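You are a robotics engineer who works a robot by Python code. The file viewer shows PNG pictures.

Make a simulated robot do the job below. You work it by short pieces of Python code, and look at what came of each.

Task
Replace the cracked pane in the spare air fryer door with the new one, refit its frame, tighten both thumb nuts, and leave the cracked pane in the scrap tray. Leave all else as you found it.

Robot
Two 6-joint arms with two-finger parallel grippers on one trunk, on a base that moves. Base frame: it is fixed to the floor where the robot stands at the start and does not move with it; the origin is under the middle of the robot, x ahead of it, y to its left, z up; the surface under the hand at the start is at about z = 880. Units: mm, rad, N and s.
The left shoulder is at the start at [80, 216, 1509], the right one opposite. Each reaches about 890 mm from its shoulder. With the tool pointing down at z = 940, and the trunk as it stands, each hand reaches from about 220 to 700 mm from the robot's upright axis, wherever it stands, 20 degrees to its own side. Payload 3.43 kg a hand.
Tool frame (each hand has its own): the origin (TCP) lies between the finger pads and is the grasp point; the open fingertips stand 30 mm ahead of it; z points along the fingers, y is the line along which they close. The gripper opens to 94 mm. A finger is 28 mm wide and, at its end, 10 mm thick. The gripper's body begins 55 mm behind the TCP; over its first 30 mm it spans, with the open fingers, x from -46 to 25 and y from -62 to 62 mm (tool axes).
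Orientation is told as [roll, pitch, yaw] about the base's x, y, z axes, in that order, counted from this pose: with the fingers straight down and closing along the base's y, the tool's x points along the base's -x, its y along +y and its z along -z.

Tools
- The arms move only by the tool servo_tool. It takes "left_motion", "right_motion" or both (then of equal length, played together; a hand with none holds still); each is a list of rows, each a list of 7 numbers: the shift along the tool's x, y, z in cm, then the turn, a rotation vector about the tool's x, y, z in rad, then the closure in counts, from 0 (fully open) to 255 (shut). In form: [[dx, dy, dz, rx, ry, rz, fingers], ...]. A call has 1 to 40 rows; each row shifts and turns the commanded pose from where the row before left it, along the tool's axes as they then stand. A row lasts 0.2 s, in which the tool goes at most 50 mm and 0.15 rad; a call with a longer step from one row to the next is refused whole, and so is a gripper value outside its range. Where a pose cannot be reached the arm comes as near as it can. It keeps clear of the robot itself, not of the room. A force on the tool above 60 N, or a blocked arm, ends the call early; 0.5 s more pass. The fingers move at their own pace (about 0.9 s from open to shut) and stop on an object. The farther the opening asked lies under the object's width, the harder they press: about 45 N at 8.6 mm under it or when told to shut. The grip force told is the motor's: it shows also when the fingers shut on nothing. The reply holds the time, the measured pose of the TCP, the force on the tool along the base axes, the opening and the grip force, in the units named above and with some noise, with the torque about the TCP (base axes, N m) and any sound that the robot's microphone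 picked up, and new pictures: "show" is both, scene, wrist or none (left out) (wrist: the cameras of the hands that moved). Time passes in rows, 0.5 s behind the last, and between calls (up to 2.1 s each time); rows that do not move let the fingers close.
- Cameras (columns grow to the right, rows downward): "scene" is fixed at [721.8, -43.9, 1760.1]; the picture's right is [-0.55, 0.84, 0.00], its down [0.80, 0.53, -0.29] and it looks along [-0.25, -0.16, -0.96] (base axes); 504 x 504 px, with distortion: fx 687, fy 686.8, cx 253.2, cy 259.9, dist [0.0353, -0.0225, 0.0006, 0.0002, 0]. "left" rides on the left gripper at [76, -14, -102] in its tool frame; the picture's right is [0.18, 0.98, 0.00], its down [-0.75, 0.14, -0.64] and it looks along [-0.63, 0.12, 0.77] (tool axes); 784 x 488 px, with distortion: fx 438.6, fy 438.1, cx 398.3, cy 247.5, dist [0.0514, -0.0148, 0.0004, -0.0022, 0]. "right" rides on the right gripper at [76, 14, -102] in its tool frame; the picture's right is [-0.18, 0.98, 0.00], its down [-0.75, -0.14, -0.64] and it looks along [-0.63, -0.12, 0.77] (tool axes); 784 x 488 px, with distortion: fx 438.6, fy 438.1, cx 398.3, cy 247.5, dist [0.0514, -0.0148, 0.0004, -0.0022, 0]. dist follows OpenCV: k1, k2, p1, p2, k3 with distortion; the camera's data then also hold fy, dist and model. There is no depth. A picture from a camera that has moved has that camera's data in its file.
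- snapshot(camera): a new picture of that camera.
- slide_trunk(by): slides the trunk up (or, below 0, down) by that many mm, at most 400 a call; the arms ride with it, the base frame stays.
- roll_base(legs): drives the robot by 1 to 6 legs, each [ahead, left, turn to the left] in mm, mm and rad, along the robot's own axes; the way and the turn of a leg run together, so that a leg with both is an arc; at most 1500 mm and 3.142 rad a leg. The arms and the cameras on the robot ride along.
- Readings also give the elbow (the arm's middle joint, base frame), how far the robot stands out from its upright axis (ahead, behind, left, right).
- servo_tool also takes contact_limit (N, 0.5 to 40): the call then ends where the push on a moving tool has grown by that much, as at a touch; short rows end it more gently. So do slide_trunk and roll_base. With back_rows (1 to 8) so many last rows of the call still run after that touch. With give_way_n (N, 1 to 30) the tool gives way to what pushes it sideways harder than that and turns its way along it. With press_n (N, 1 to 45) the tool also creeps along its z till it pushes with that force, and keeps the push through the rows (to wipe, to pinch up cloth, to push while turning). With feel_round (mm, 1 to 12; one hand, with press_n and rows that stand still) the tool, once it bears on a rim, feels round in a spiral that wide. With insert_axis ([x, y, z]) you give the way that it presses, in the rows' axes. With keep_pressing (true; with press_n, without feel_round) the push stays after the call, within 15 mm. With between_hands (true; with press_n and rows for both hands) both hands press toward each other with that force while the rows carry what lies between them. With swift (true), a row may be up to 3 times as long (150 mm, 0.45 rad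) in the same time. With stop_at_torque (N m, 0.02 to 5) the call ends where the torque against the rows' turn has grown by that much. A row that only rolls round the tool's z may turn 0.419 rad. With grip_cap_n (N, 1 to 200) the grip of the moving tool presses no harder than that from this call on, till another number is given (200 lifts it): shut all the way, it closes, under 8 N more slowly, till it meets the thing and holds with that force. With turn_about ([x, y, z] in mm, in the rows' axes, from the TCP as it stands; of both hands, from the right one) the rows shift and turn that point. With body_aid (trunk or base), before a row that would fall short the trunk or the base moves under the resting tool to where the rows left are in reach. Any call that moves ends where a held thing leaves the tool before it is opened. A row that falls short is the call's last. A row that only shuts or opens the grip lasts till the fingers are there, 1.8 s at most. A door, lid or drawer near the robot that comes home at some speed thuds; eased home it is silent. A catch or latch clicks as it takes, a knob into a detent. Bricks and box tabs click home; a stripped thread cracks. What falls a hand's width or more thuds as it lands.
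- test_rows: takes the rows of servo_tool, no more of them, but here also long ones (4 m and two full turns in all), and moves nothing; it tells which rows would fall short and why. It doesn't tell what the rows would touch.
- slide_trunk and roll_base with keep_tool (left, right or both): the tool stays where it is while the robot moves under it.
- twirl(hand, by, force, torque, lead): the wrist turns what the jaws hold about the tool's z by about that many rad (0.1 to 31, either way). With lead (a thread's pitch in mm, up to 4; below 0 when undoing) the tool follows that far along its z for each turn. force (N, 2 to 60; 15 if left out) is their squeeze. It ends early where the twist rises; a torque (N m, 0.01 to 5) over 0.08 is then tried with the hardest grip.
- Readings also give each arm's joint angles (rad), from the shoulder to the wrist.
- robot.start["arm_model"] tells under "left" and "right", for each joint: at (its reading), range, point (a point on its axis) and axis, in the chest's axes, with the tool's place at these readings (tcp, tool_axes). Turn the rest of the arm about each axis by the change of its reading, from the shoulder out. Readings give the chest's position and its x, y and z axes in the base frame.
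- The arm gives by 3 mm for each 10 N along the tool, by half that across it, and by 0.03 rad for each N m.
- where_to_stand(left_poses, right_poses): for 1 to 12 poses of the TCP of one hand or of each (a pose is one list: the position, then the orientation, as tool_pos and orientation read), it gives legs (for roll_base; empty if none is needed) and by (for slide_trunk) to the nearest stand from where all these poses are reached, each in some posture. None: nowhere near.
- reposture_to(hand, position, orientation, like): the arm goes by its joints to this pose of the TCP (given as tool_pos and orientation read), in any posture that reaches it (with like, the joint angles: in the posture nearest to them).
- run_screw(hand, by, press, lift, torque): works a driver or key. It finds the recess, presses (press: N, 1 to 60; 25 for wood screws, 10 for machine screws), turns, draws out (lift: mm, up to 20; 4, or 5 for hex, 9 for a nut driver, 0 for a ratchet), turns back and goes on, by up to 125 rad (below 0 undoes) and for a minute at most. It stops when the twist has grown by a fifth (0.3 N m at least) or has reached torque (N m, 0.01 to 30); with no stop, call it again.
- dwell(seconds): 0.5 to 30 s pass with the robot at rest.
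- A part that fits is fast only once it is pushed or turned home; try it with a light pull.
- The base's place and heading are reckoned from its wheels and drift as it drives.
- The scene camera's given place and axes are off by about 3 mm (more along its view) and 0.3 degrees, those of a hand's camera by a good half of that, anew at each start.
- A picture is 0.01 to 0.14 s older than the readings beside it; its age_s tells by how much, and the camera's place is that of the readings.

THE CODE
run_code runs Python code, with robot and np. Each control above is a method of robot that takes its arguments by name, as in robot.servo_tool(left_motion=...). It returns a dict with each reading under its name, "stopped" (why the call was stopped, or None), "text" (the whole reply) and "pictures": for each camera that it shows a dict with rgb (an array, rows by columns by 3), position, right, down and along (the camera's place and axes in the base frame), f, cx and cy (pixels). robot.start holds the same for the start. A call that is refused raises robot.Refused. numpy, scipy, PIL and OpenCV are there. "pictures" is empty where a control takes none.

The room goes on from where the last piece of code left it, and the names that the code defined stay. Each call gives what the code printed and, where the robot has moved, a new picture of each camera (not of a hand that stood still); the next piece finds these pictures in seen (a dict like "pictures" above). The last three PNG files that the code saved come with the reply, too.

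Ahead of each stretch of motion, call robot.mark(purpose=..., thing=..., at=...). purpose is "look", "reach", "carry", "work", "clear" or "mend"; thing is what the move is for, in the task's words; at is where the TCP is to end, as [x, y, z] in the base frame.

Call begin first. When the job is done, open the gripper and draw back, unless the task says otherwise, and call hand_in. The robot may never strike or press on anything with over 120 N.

Request:
begin()

```text
The code runs in /workdir/runs/start0.
clock: 0.0
left_tool_pos: [521.2, 105.5, 1057.6]
left_orientation: [0.001, 0.001, 0.0]
left_contact_force: [0.3, 0.6, 0.1]
left_moment: [0.03, -0.01, 0.03]
left_opening: 94.0
left_grip_force: 0.0
left_joint angles: [-0.246, 0.314, 0.0, 1.649, 0.0, -1.962, 0.246]
left_elbow: [223.4, 180.7, 1174.4]
right_tool_pos: [468.8, -371.8, 1057.7]
right_orientation: [0.0, -0.001, 0.001]
right_contact_force: [0.2, 0.3, 0.0]
right_moment: [0.0, -0.01, 0.0]
right_opening: 94.0
right_grip_force: 0.0
right_joint angles: [0.38, 0.22, 0.0, 1.784, 0.0, -2.004, -0.38]
right_elbow: [186.2, -260.0, 1163.0]
trunk travel left (down, up): [-840.0, 0.0]
robot x, y, heading: [-1.2, 0.2, 0.002]
stands out: [568.0, 332.0, 304.0, 433.0]
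chest position: [0.2, 0.6, 1508.1]
chest axes: [[1.0, 0.0, -0.0002], [0.0, 1.0, 0.0001], [0.0002, -0.0001, 1.0]]
at 0 s; pictures: scene, right, left
```

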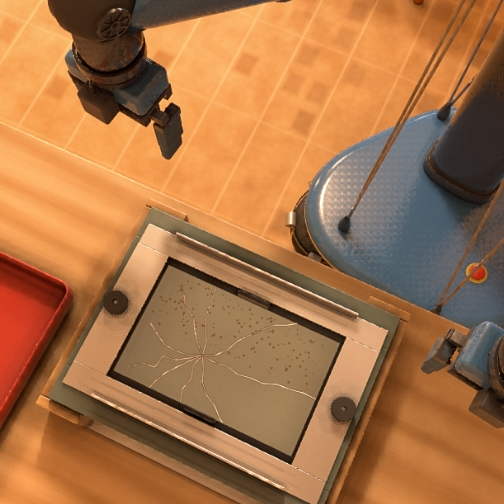

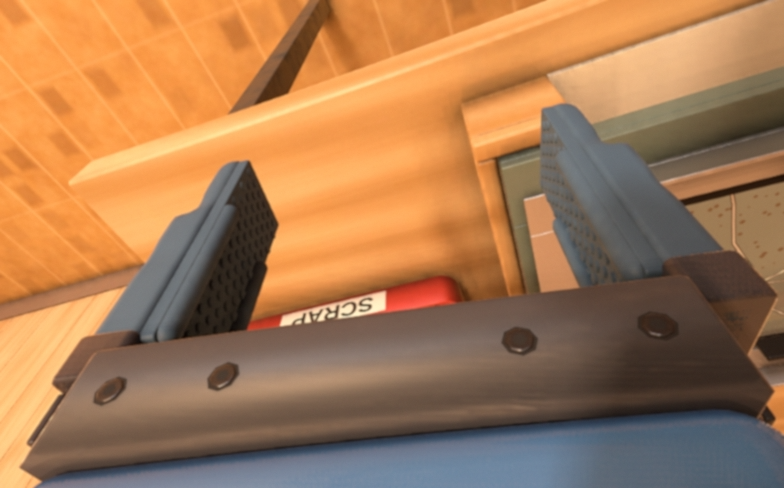

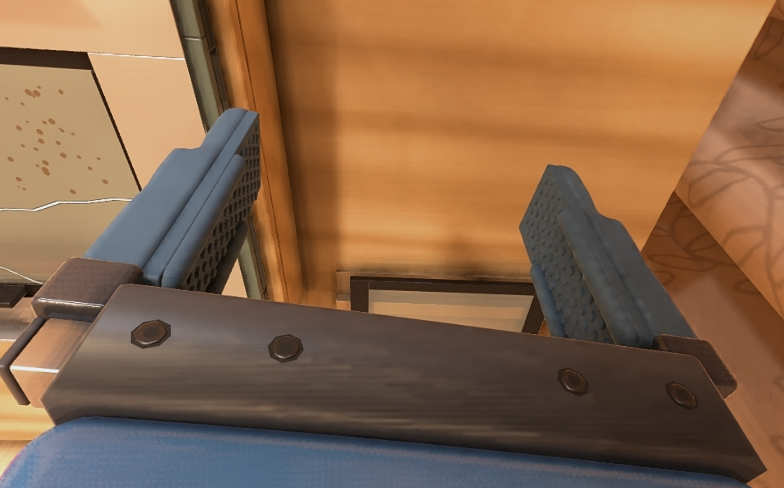

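```python
import numpy as np, cv2
from PIL import Image
st=robot.start
print(st.keys())
for k,v in st.items():
    if k not in('pictures','text'): print(k,v)
for c,p in st['pictures'].items():
    print(c,{k:v for k,v in p.items() if k!='rgb'})
im=st['pictures']['scene']['rgb']
Image.fromarray(im).resize((1512,1512),Image.LANCZOS).save('s.png')
print([m for m in dir(robot) if not m.startswith('_')])
```

```text
dict_keys(['stopped', 'text', 'clock', 'left_tool_pos', 'left_orientation', 'left_contact_force', 'left_moment', 'left_opening', 'left_grip_force', 'left_joint angles', 'left_elbow', 'right_tool_pos', 'right_orientation', 'right_contact_force', 'right_moment', 'right_opening', 'right_grip_force', 'right_joint angles', 'right_elbow', 'trunk travel left (down, up)', 'robot x, y, heading', 'stands out', 'chest position', 'chest axes', 'pictures', 'arm_model'])
stopped None
clock 0.0
left_tool_pos [521.2, 105.5, 1057.6]
left_orientation [0.001, 0.001, 0.0]
left_contact_force [0.3, 0.6, 0.1]
left_moment [0.03, -0.01, 0.03]
left_opening 94.0
left_grip_force 0.0
left_joint angles [-0.246, 0.314, 0.0, 1.649, 0.0, -1.962, 0.246]
left_elbow [223.4, 180.7, 1174.4]
right_tool_pos [468.8, -371.8, 1057.7]
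right_orientation [0.0, -0.001, 0.001]
right_contact_force [0.2, 0.3, 0.0]
right_moment [0.0, -0.01, 0.0]
right_opening 94.0
right_grip_force 0.0
right_joint angles [0.38, 0.22, 0.0, 1.784, 0.0, -2.004, -0.38]
right_elbow [186.2, -260.0, 1163.0]
trunk travel left (down, up) [-840.0, 0.0]
robot x, y, heading [-1.2, 0.2, 0.002]
stands out [568.0, 332.0, 304.0, 433.0]
chest position [0.2, 0.6, 1508.1]
chest axes [[1.0, 0.0, -0.0002], [0.0, 1.0, 0.0001], [0.0002, -0.0001, 1.0]]
arm_model {'left': {'at': [-0.24557, 0.31398, 0.0, 1.64846, 0.0, -1.96245, 0.24557], 'range': [[-1.8675, 1.8675], [-1.15192, 2.16421], [0.0, 0.0], [0.03491, 2.56563], [-2.86234, 2.86234], [-2.00713, 2.00713], [-3.00197, 3.00197]], 'point': [[79.6, 215.7, 102.1], [79.7, 215.7, 0.2], [112.3, 207.5, -103.2], [222.5, 179.9, -333.0], [327.3, 153.6, -328.4], [520.8, 105.1, -246.0], [520.9, 105.1, -316.0]], 'axis': [[-0.0002, 0.0001, 1.0], [-0.2432, -0.97, 0.0], [0.0, 0.0, 0.0], [-0.2432, -0.97, 0.0], [-0.8964, 0.2247, -0.3819], [-0.2432, -0.97, 0.0], [-0.0003, 0.0, 1.0]], 'slides': [False, False, False, False, False, False, False], 'tcp': [520.9, 105.1, -451.0], 'tool_axes': [[-1.0, 0.0001, -0.0003], [0.0001, 1.0, 0.0], [0.0003, 0.0, -1.0]]}, 'right': {'at': [0.38101, 0.21921, 0.0, 1.78408, 0.0, -2.00311, -0.38101], 'range': [[-1.8675, 1.8675], [-1.15192, 2.16421], [0.0, 0.0], [0.03491, 2.56563], [-2.86234, 2.86234], [-2.00713, 2.00713], [-3.00197, 3.00197]], 'point': [[79.6, -215.5, 102.1], [79.7, -215.5, 0.2], [101.6, -224.3, -105.9], [186.4, -258.3, -345.5], [286.5, -298.4, -336.5], [468.4, -371.3, -245.9], [468.5, -371.3, -315.9]], 'axis': [[0.0002, -0.0001, -1.0], [-0.3718, -0.9283, 0.0], [0.0, 0.0, 0.0], [-0.3718, -0.9283, 0.0], [0.8428, -0.3376, 0.4193], [-0.3719, -0.9283, 0.0], [0.0003, -0.0002, -1.0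]], 'slides': [False, False, False, False, False, False, False], 'tcp': [468.5, -371.3, -450.9], 'tool_axes': [[-1.0, 0.0001, -0.0003], [0.0001, 1.0, -0.0002], [0.0003, -0.0002, -1.0]]}}
scene {'position': array([ 721.8,  -43.9, 1760.1]), 'right': array([-0.5495,  0.8355,  0.    ]), 'down': array([ 0.7984,  0.5251, -0.2947]), 'along': array([-0.2462, -0.1619, -0.9556]), 'f': 687.0, 'cx': 253.2, 'cy': 259.9, 'fy': 686.8, 'dist': array([ 0.0353, -0.0225,  0.0006,  0.0002,  0.    ]), 'model': 'radial', 'age_s': 0.054}
right {'position': array([ 392.8, -357.9, 1158.6]), 'right': array([ 1.845e-01,  9.828e-01, -6.000e-04]), 'down': array([ 0.7536, -0.1411,  0.642 ]), 'along': array([ 0.6309, -0.1189, -0.7667]), 'f': 438.6, 'cx': 398.3, 'cy': 247.5, 'fy': 438.1, 'dist': array([ 0.0514, -0.0148,  0.0004, -0.0022,  0.    ]), 'model': 'radial', 'age_s': 0.041}
left {'position': array([ 443.7,   90.9, 1158.3]), 'right': array([-1.835e-01,  9.830e-01,  3.000e-04]), 'down': array([0.7555, 0.1408, 0.6399]), 'along': array([ 0.629 ,  0.1176, -0.7685]), 'f': 438.6, 'cx': 398.3, 'cy': 247.5, 'fy': 438.1, 'dist': array([ 0.0514, -0.0148,  0.0004, -0.0022,  0.    ]), 'model': 'radial', 'age_s': 0.032}
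['Refused', 'start']
at 0 s; pictures: s.png
```

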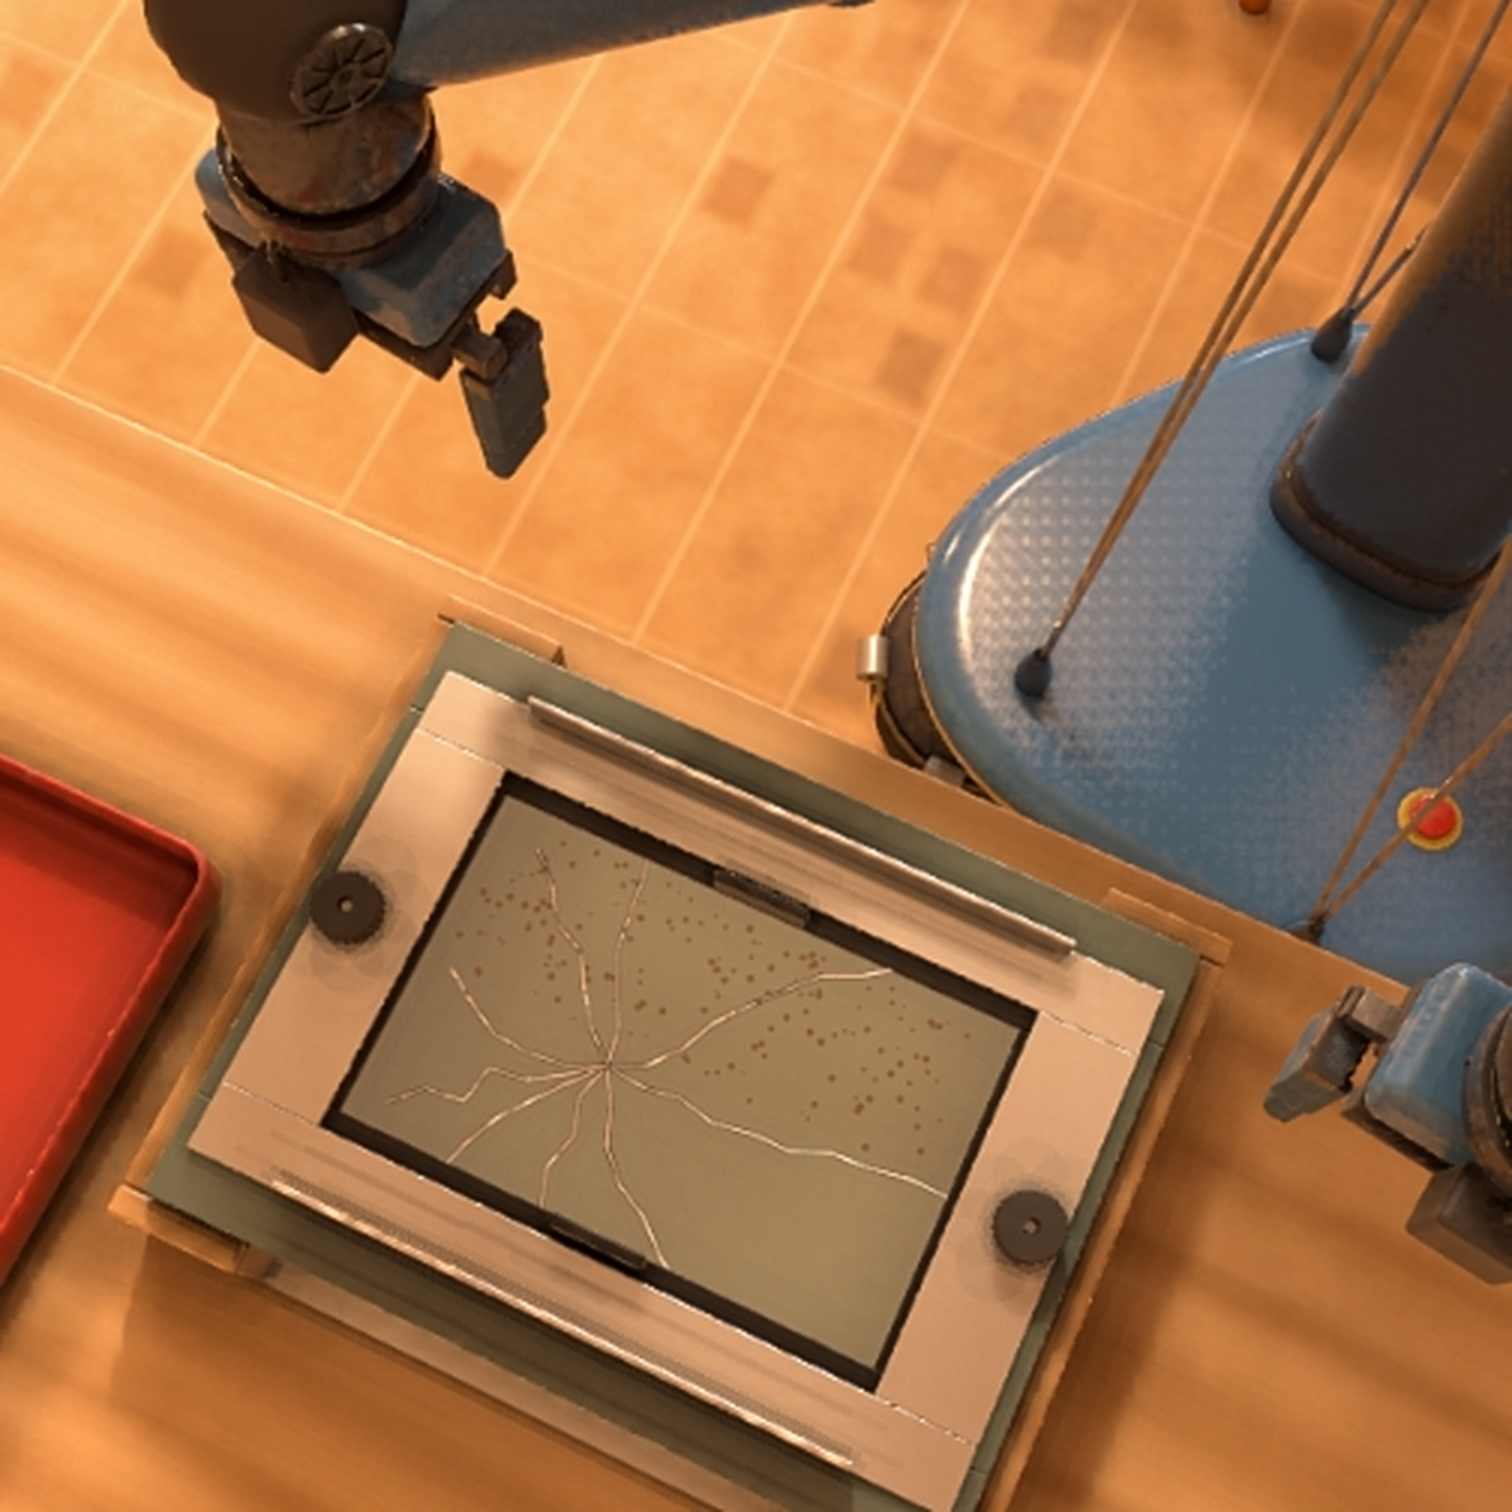

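```python
from scipy.spatial.transform import Rotation as Rot
def K(p): return np.array([[p['f'],0,p['cx']],[0,p.get('fy',p['f']),p['cy']],[0,0,1.]])
def CR(p):
    M=np.array([p['right'],p['down'],p['along']],float).T
    u,s,vt=np.linalg.svd(M); return u@vt
def ray(p,uv):
    q=cv2.undistortPoints(np.array([[uv]],float),K(p),np.array(p['dist'],float))[0,0]
    d=CR(p)@np.array([q[0],q[1],1]); return np.array(p['position'],float),d/np.linalg.norm(d)
def onz(p,uv,z):
    o,d=ray(p,uv); return o+d*(z-o[2])/d[2]
def proj(p,X):
    X=np.atleast_2d(np.array(X,float)); c=(X-p['position'])@CR(p)
    return cv2.projectPoints(c,np.zeros(3),np.zeros(3),K(p),np.array(p['dist'],float))[0][:,0]
def tri(*obs):
    A=np.zeros((3,3));b=np.zeros(3);rs=[ray(p,uv) for p,uv in obs]
    for o,d in rs:
        M=np.eye(3)-np.outer(d,d);A+=M;b+=M@o
    X=np.linalg.solve(A,b)
    return X.round(1),[round(float(np.linalg.norm(np.cross(X-o,d))),1) for o,d in rs]
def crop(p,box,s,name,grid=0):
    im=p['rgb'] if isinstance(p,dict) else p
    x0,y0,x1,y1=box
    c=cv2.resize(np.ascontiguousarray(im[y0:y1,x0:x1]),None,fx=s,fy=s,interpolation=cv2.INTER_CUBIC)
    if grid:
        for x in range((x0//grid+1)*grid,x1,grid):
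            X=int((x-x0+.5)*s); cv2.line(c,(X,0),(X,8),(0,255,255),1); cv2.putText(c,str(x),(X-12,20),0,.4,(0,255,255),1)
        for y in range((y0//grid+1)*grid,y1,grid):
            Y=int((y-y0+.5)*s); cv2.line(c,(0,Y),(8,Y),(0,255,255),1); cv2.putText(c,str(y),(10,Y+4),0,.4,(0,255,255),1)
    Image.fromarray(c).save(name)
def ortho(p,z,xr,yr,s,name=None,grid=20):
    # top view as the robot sees: up = +x, left = +y
    xs=np.arange(xr[1],xr[0],-1/s);ys=np.arange(yr[1],yr[0],-1/s)
    X,Y=np.meshgrid(xs,ys,indexing='ij');P=np.stack([X.ravel(),Y.ravel(),np.full(X.size,z,float)],1)
    c=(P-p['position'])@CR(p); a=c[:,0]/c[:,2];b=c[:,1]/c[:,2];r2=a*a+b*b
    k1,k2,p1,p2,k3=p['dist'];f=1+k1*r2+k2*r2*r2
    u=(a*f+2*p1*a*b+p2*(r2+2*a*a))*p['f']+p['cx'];v=(b*f+p1*(r2+2*b*b)+2*p2*a*b)*p['fy']+p['cy']
    bad=(c[:,2]<=0)|(r2>2);u[bad]=-10
    o=cv2.remap(p['rgb'],u.reshape(X.shape).astype('f4'),v.reshape(X.shape).astype('f4'),cv2.INTER_CUBIC)
    if grid:
        for x in range((int(xr[0])//grid+1)*grid,int(xr[1]),grid):
            r=int(round((xr[1]-x)*s));cv2.line(o,(0,r),(10,r),(0,255,255),1);cv2.putText(o,str(x),(12,r+4),0,.4,(0,255,255),1)
        for y in range((int(yr[0])//grid+1)*grid,int(yr[1]),grid):
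            r=int(round((yr[1]-y)*s));cv2.line(o,(r,0),(r,10),(0,255,255),1);cv2.putText(o,str(y),(r-14,22),0,.4,(0,255,255),1)
    if name: Image.fromarray(o).save(name)
    return o
S0,L0,R0=[st['pictures'][k] for k in('scene','left','right')]
ortho(S0,930,(400,760),(-420,160),2.5,'o.png')
crop(L0,(0,0,400,330),3,'l.png',20)
crop(R0,(420,0,784,420),3,'r.png',20)
```

```text
at 0 s; pictures: o.png, l.png, r.png
```

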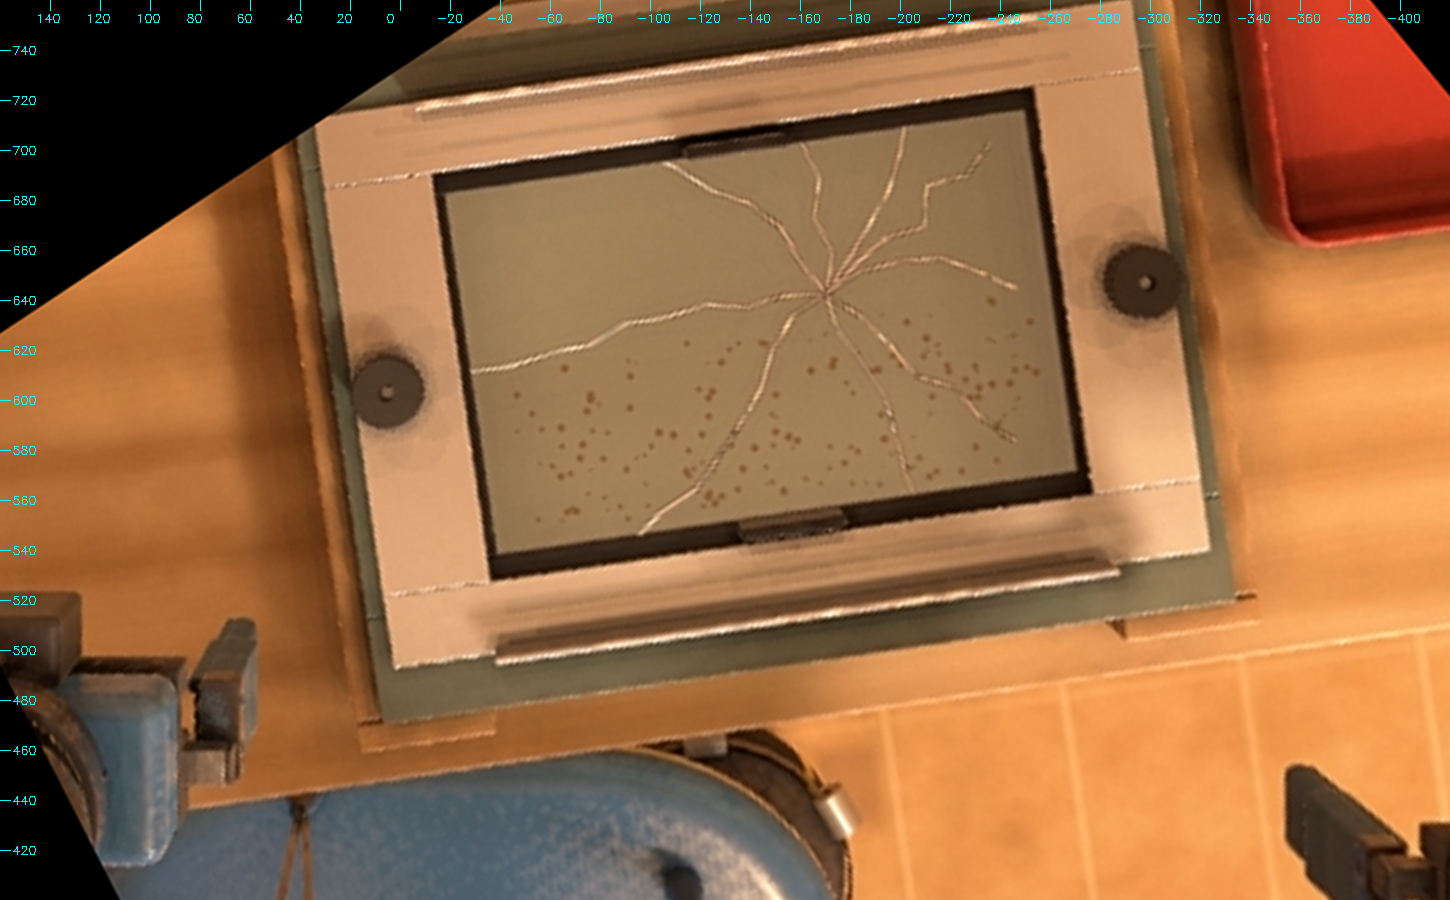

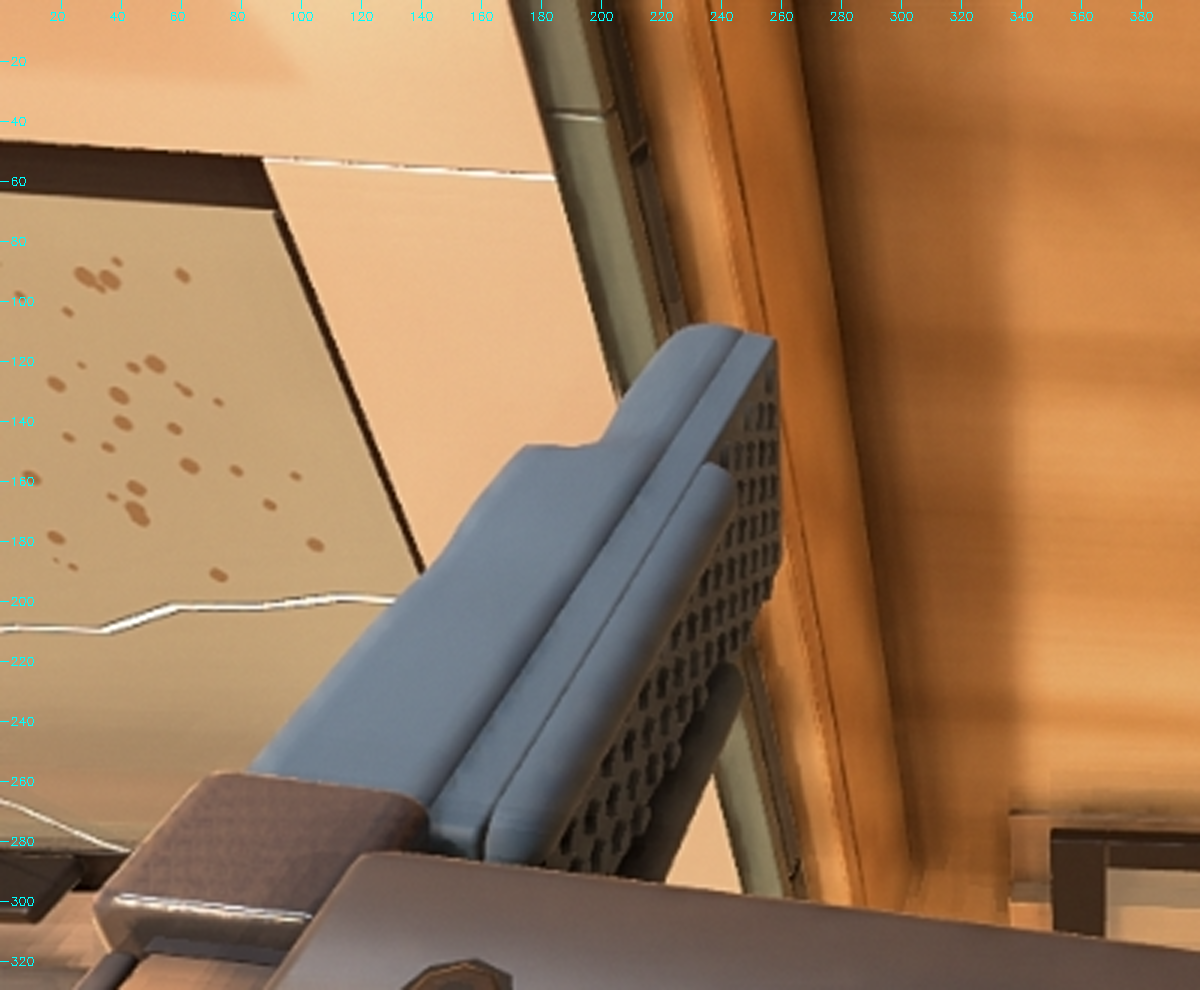

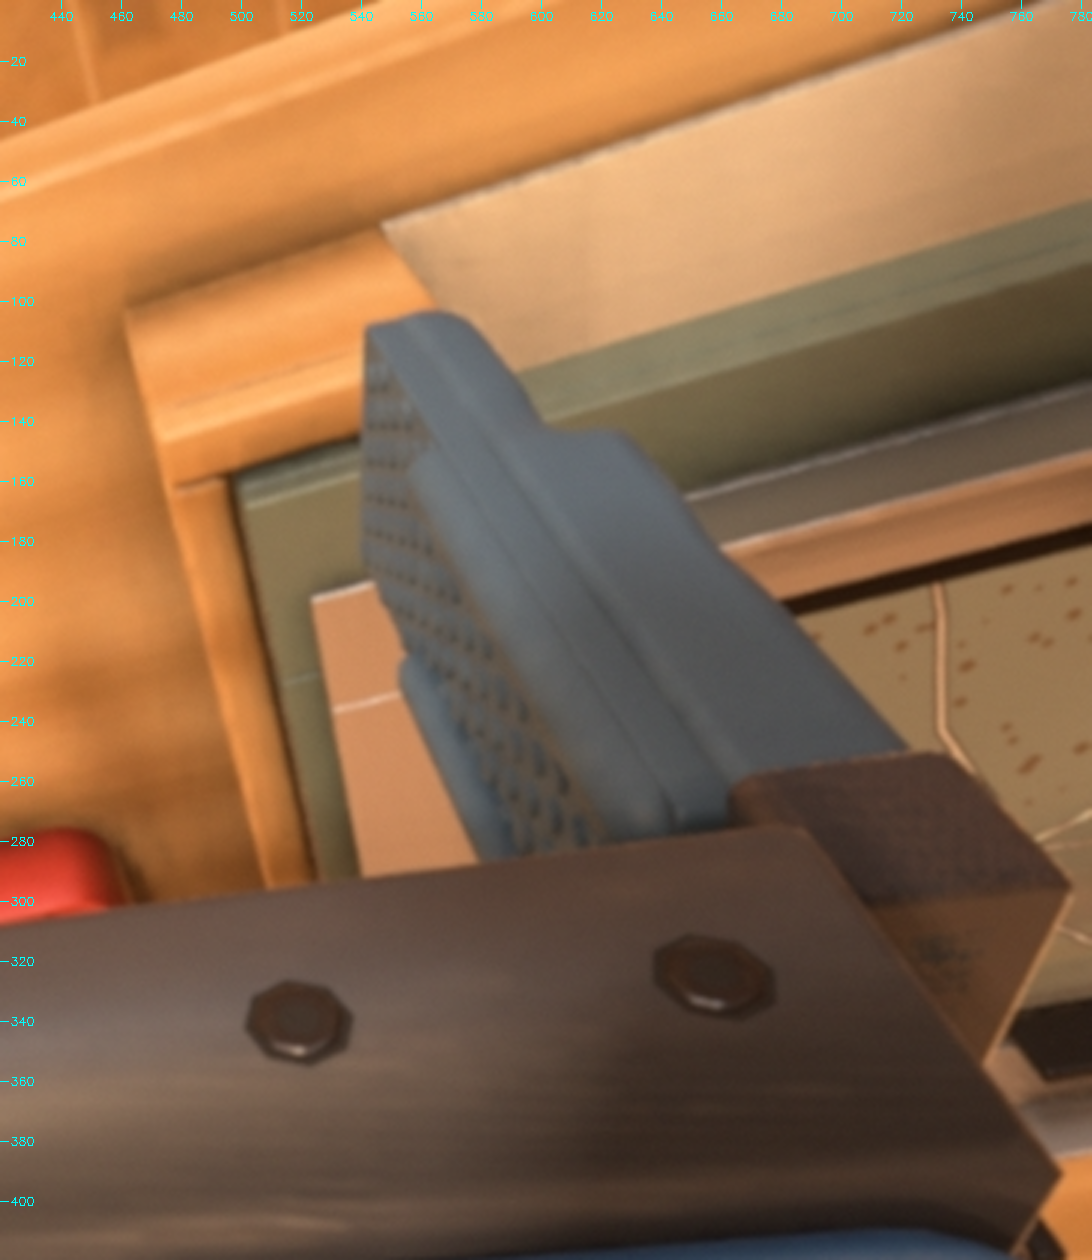

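```python
def s3(x,y): return ((x+.5)/3-.5,(y+.5)/3-.5)
print('inner near-left',tri((L0,(87,52)),(S0,s3(1038,1011))))
print('seam left',tri((L0,(184.5,58.5)),(S0,s3(1134,1053))))
print('outer near-right',tri((R0,(523,199)),(S0,s3(449,671))))
print('seam right',tri((R0,(530,236)),(S0,s3(416,727))))
print('door corner right',tri((R0,(500,166)),(S0,s3(455,625))))
print('glass near-left',tri((L0,(91,69)),(S0,s3(1023,1028))))
print('crack end',tri((R0,(732,194)),(S0,s3(646,862))))
a=ortho(L0,880,(380,1000),(-150,450),1.5,'ol.png',40)
b=ortho(R0,880,(380,1000),(-750,-150),1.5,'or.png',40)
crop(L0,(300,230,600,360),5,'l.png',20)
```

```text
inner near-left (array([531.2, -36.3, 943.8]), [0.2, 0.2])
seam left (array([525.2,   5. , 943.4]), [1.1, 1.1])
outer near-right (array([ 543.7, -315.3,  949.2]), [1.5, 1.5])
seam right (array([ 571.3, -311.6,  950. ]), [1.7, 1.7])
door corner right (array([ 523.8, -326.8,  943.2]), [2.0, 2.0])
glass near-left (array([539.9, -37.8, 941.6]), [0.2, 0.2])
crack end (array([ 565.3, -200.3,  945.9]), [2.2, 2.2])
at 0 s; pictures: ol.png, or.png, l.png
```

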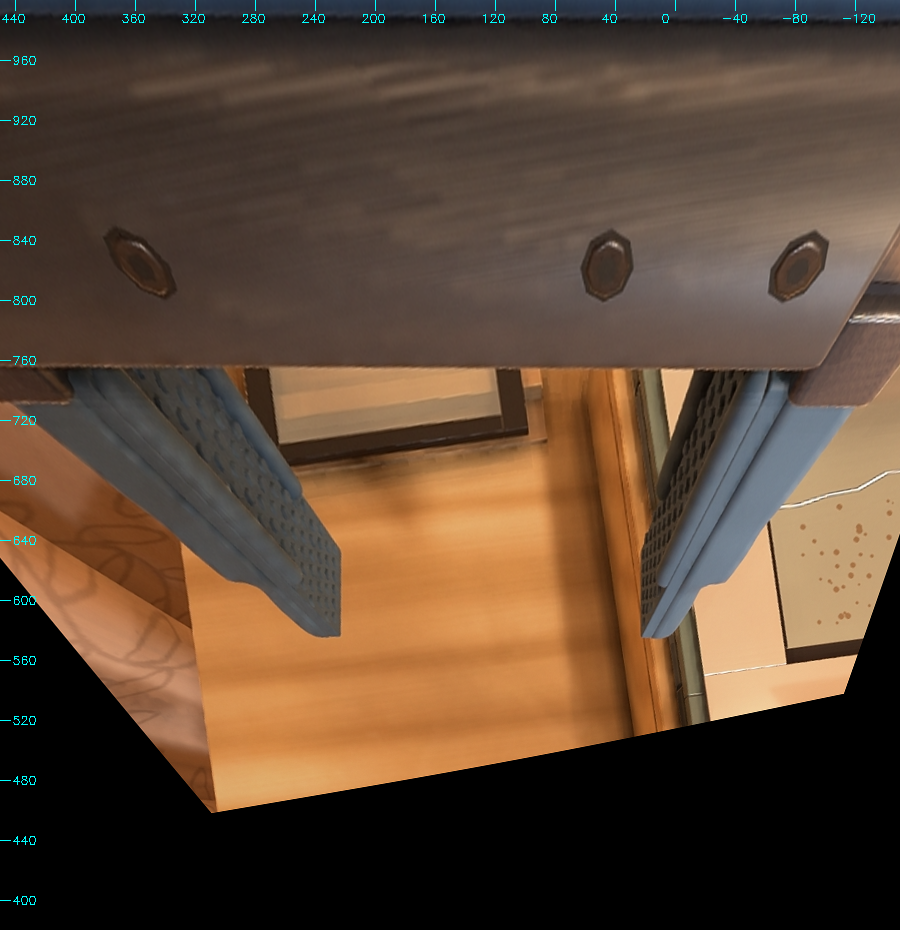

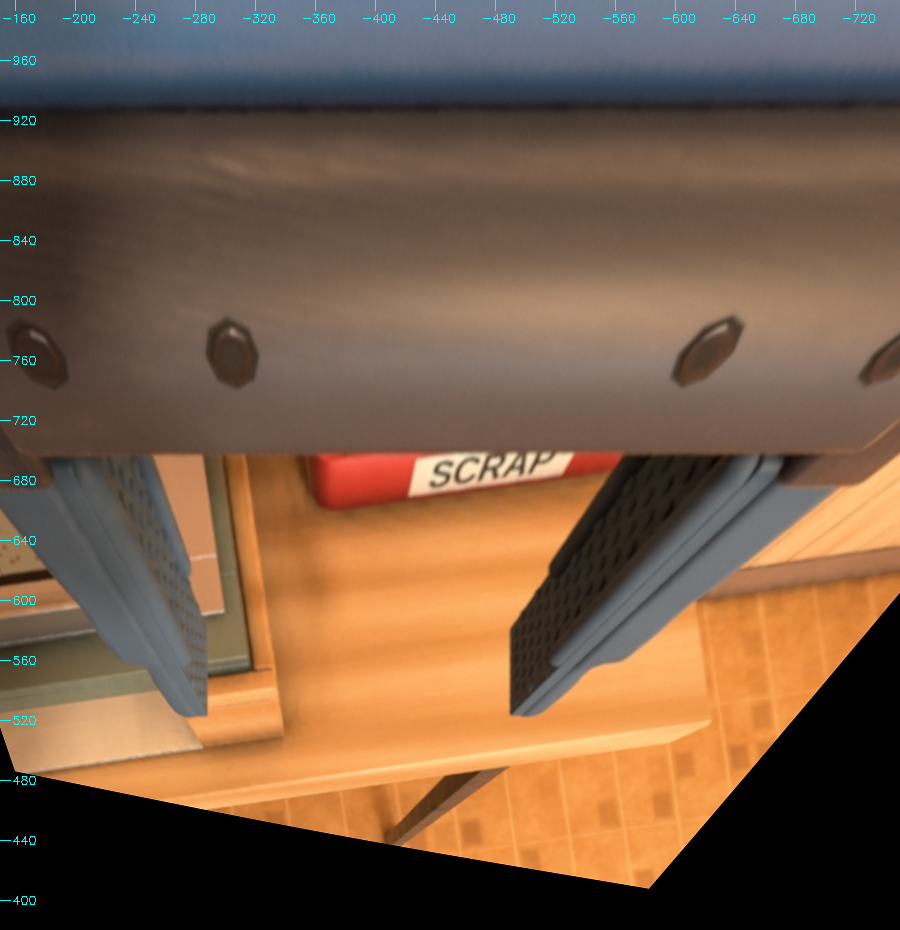

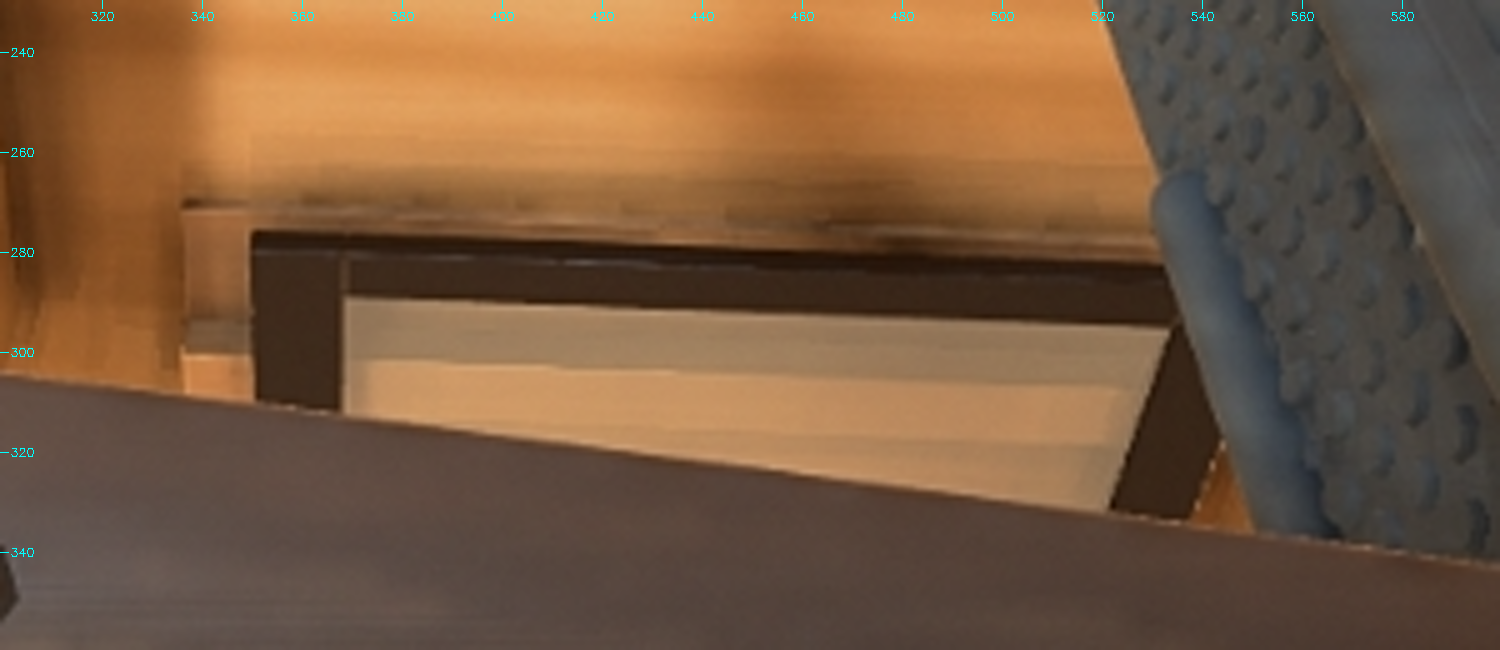

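```python
from scipy.spatial.transform import Slerp
from scipy.interpolate import PchipInterpolator, CubicSpline
RB=np.diag([-1.,1,-1])
def RM(o): return Rot.from_euler('xyz',o).as_matrix()@RB
def OR(R): return Rot.from_matrix(R@RB).as_euler('xyz')
cur=dict(st); grip={'left':0,'right':0}
def upd(r,show=True):
    global cur
    cur.update({k:v for k,v in r.items() if k!='pictures'})
    if show:
        for h in('left','right'):
            print(h,r[h+'_tool_pos'],r[h+'_orientation'],'F',r[h+'_contact_force'],'M',r[h+'_moment'],'op',r[h+'_opening'],'g',r[h+'_grip_force'])
        print('t',r['clock'],'stopped:',r['stopped'],{k:v for k,v in r.items() if k not in st})
    return r
def pose(h): return np.array(cur[h+'_tool_pos'],float),RM(cur[h+'_orientation'])
def cnt(w): return float(np.clip(255*(1-w/94.),0,255))
def path(h,wps,n=None,step=35,rstep=0.11,g=None,start=None,ease=True):
    # wps: list of (pos, orientation or matrix); smooth path, eased ends
    p0,R0_=start if start is not None else pose(h)
    P=[p0]+[np.array(w[0],float) for w in wps]
    Rs=[R0_]+[(np.array(w[1]) if np.ndim(w[1])==2 else RM(w[1])) for w in wps]
    d=[max(np.linalg.norm(P[i+1]-P[i])/step,Rot.from_matrix(Rs[i].T@Rs[i+1]).magnitude()/rstep,1e-3) for i in range(len(wps))]
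    T=np.r_[0,np.cumsum(d)]
    if n is None: n=max(1,int(np.ceil(T[-1]*1.05))+(1 if ease else 0))
    w=np.ones(n)
    if ease and n>=3: w[0]=w[-1]=0.5
    t=np.r_[0,np.cumsum(w)]/w.sum()*T[-1]; t[-1]=T[-1]; t=np.minimum(t,T[-1])
    PP=PchipInterpolator(T,np.array(P))(t); RR=Slerp(T,Rot.from_matrix(np.array(Rs)))(t).as_matrix()
    g0=grip[h]; g1=g0 if g is None else g
    rows=[]
    for i in range(n):
        rows.append([*(RR[i].T@(PP[i+1]-PP[i])/10),*Rot.from_matrix(RR[i].T@RR[i+1]).as_rotvec(),g1])
    return [[float(x) for x in r] for r in rows]
def still(h,n=1,g=None): return [[0,0,0,0,0,0,grip[h] if g is None else g] for _ in range(n)]
def both(lw,rw,gl=None,gr=None,**k):
    n=max(len(path('left',lw,**k)),len(path('right',rw,**k)))
    return path('left',lw,n=n,g=gl,**k),path('right',rw,n=n,g=gr,**k)
def go(left=None,right=None,**k):
    a={}
    if left is not None: a['left_motion']=left
    if right is not None: a['right_motion']=right
    r=robot.servo_tool(**a,**k)
    if left is not None: grip['left']=left[-1][6]
    if right is not None: grip['right']=right[-1][6]
    return upd(r)
def test(left=None,right=None):
    a={}
    if left is not None: a['left_motion']=left
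    if right is not None: a['right_motion']=right
    r=robot.test_rows(**a); print(r['text'] if isinstance(r,dict) and 'text' in r else r); return r
for z in(950,960,970): print(z,onz(S0,s3(1031,1226),z).round(1),onz(S0,s3(346,905),z).round(1))
for n_,uv in dict(nl=(1164,990),nr=(449,671),fr=(188,1143),inl=(1038,1011),inr=(505,770),ifr=(320,1124),ifl=(875,1392)).items(): print(n_,onz(S0,s3(*uv),946).round(1))
l,r=both([((575,40,1095),(0,-0.33,0.25))],[((595,-320,1095),(0,-0.33,-0.1))])
test(l,r);print(len(l))
crop(S0,(90,275,150,330),12,'a.png');crop(S0,(220,270,300,325),12,'b.png');crop(S0,(160,390,240,445),12,'c.png')
```

```text
950 [605.7   4.3 950. ] [ 648.8 -292.   950. ]
960 [607.2   3.7 960. ] [ 649.7 -289.   960. ]
970 [608.6   3.1 970. ] [ 650.6 -285.9  970. ]
nl [496.6   1.1 946. ]
nr [ 543.7 -317.7  946. ]
fr [ 758.8 -287.4  946. ]
inl [531.6 -36.5 946. ]
inr [ 566.3 -272.8  946. ]
ifr [ 724.7 -248.8  946. ]
ifl [690.1 -13.  946. ]
every row is in reach
6
at 0 s; pictures: scene, a.png, b.png, c.png
```

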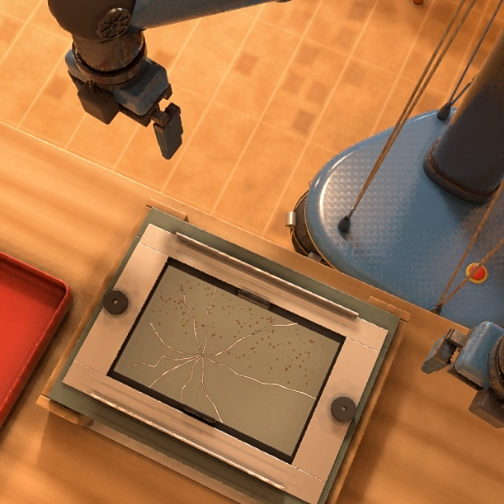

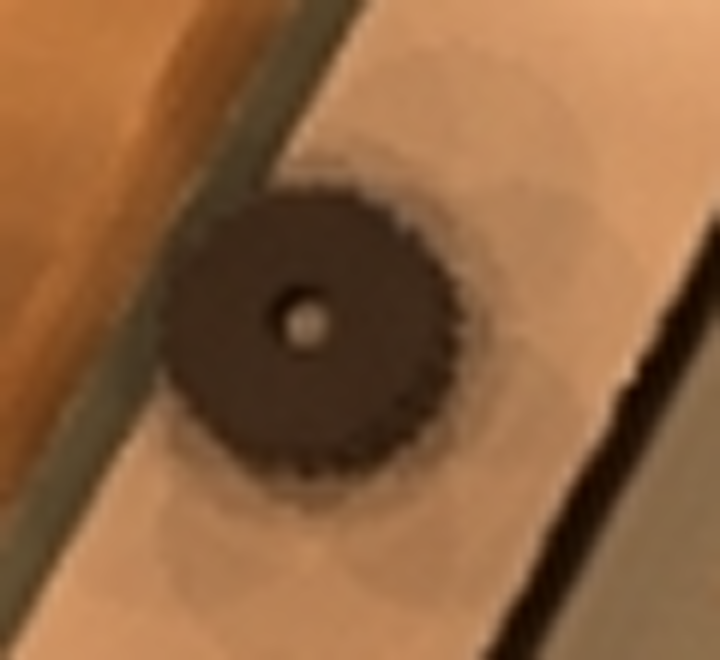

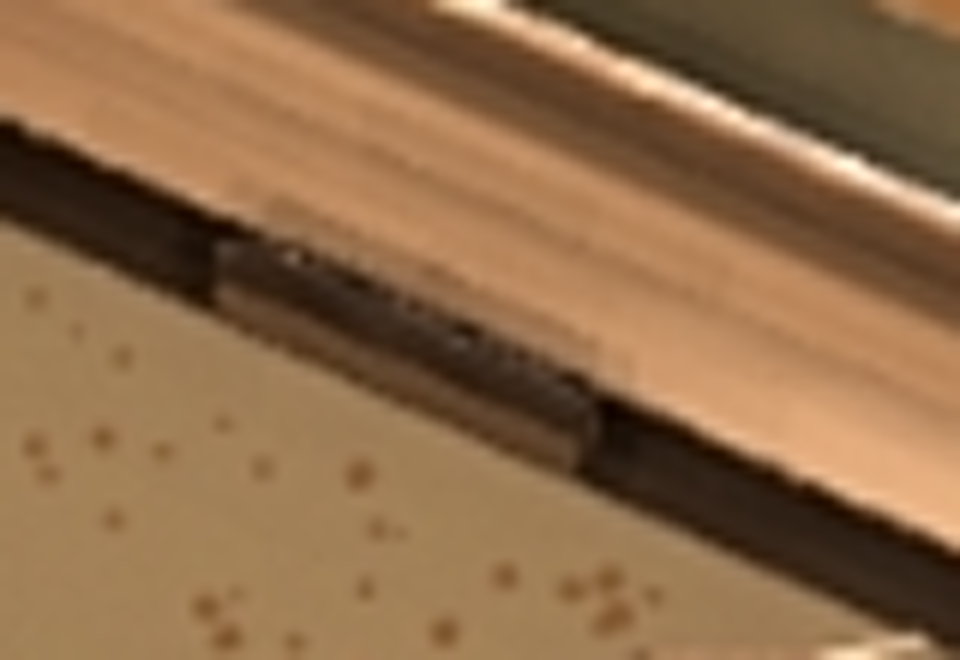

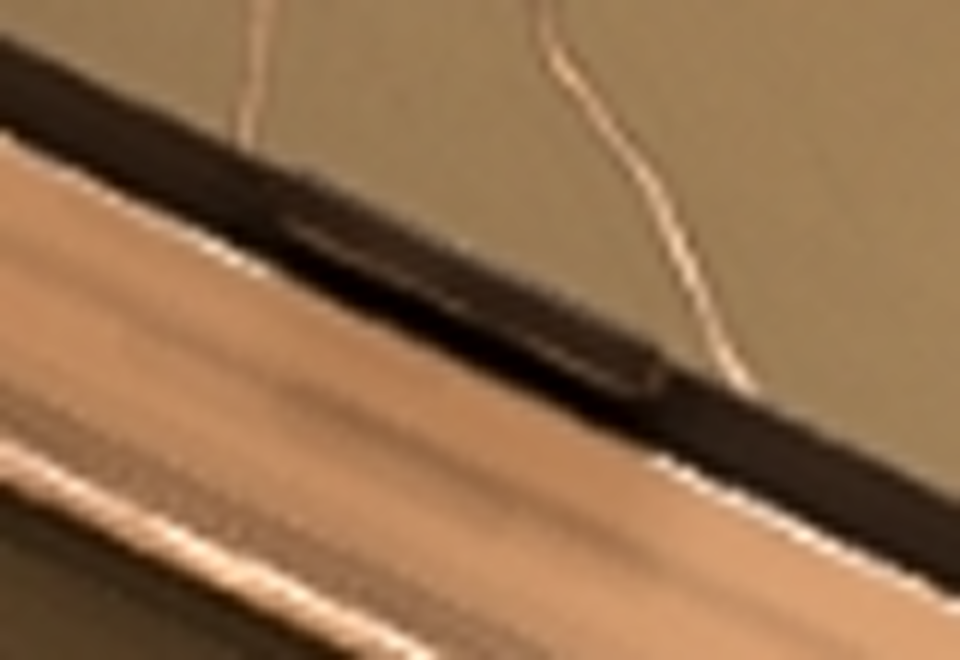

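```python
robot.mark(purpose="look",thing="new pane, scrap tray and free bench, on the way to the thumb nuts",at=[575,40,1095])
r1=go(l,r,show='both')
L1,R1,S1=[r1['pictures'][k] for k in('left','right','scene')]
a=ortho(L1,880,(560,1200),(-350,450),1.5,'ol.png',40)
b=ortho(R1,880,(560,1200),(-750,50),1.5,'or.png',40)
```

```text
left [573.6, 38.7, 1095.3] [-0.005, -0.333, 0.25] F [1.1, 0.2, 1.5] M [-0.03, -0.01, -0.01] op 94.0 g 0.0
right [595.7, -319.9, 1093.3] [0.001, -0.323, -0.099] F [-0.8, 0.0, 0.3] M [0.02, -0.03, 0.0] op 94.0 g 0.0
t 1.8 stopped: None {"left joints allow a turn about the tool's z of": [3.491, -2.269], "right joints allow a turn about the tool's z of": [2.967, -2.793]}
at 2 s; pictures: scene, right, left, ol.png, or.png
```

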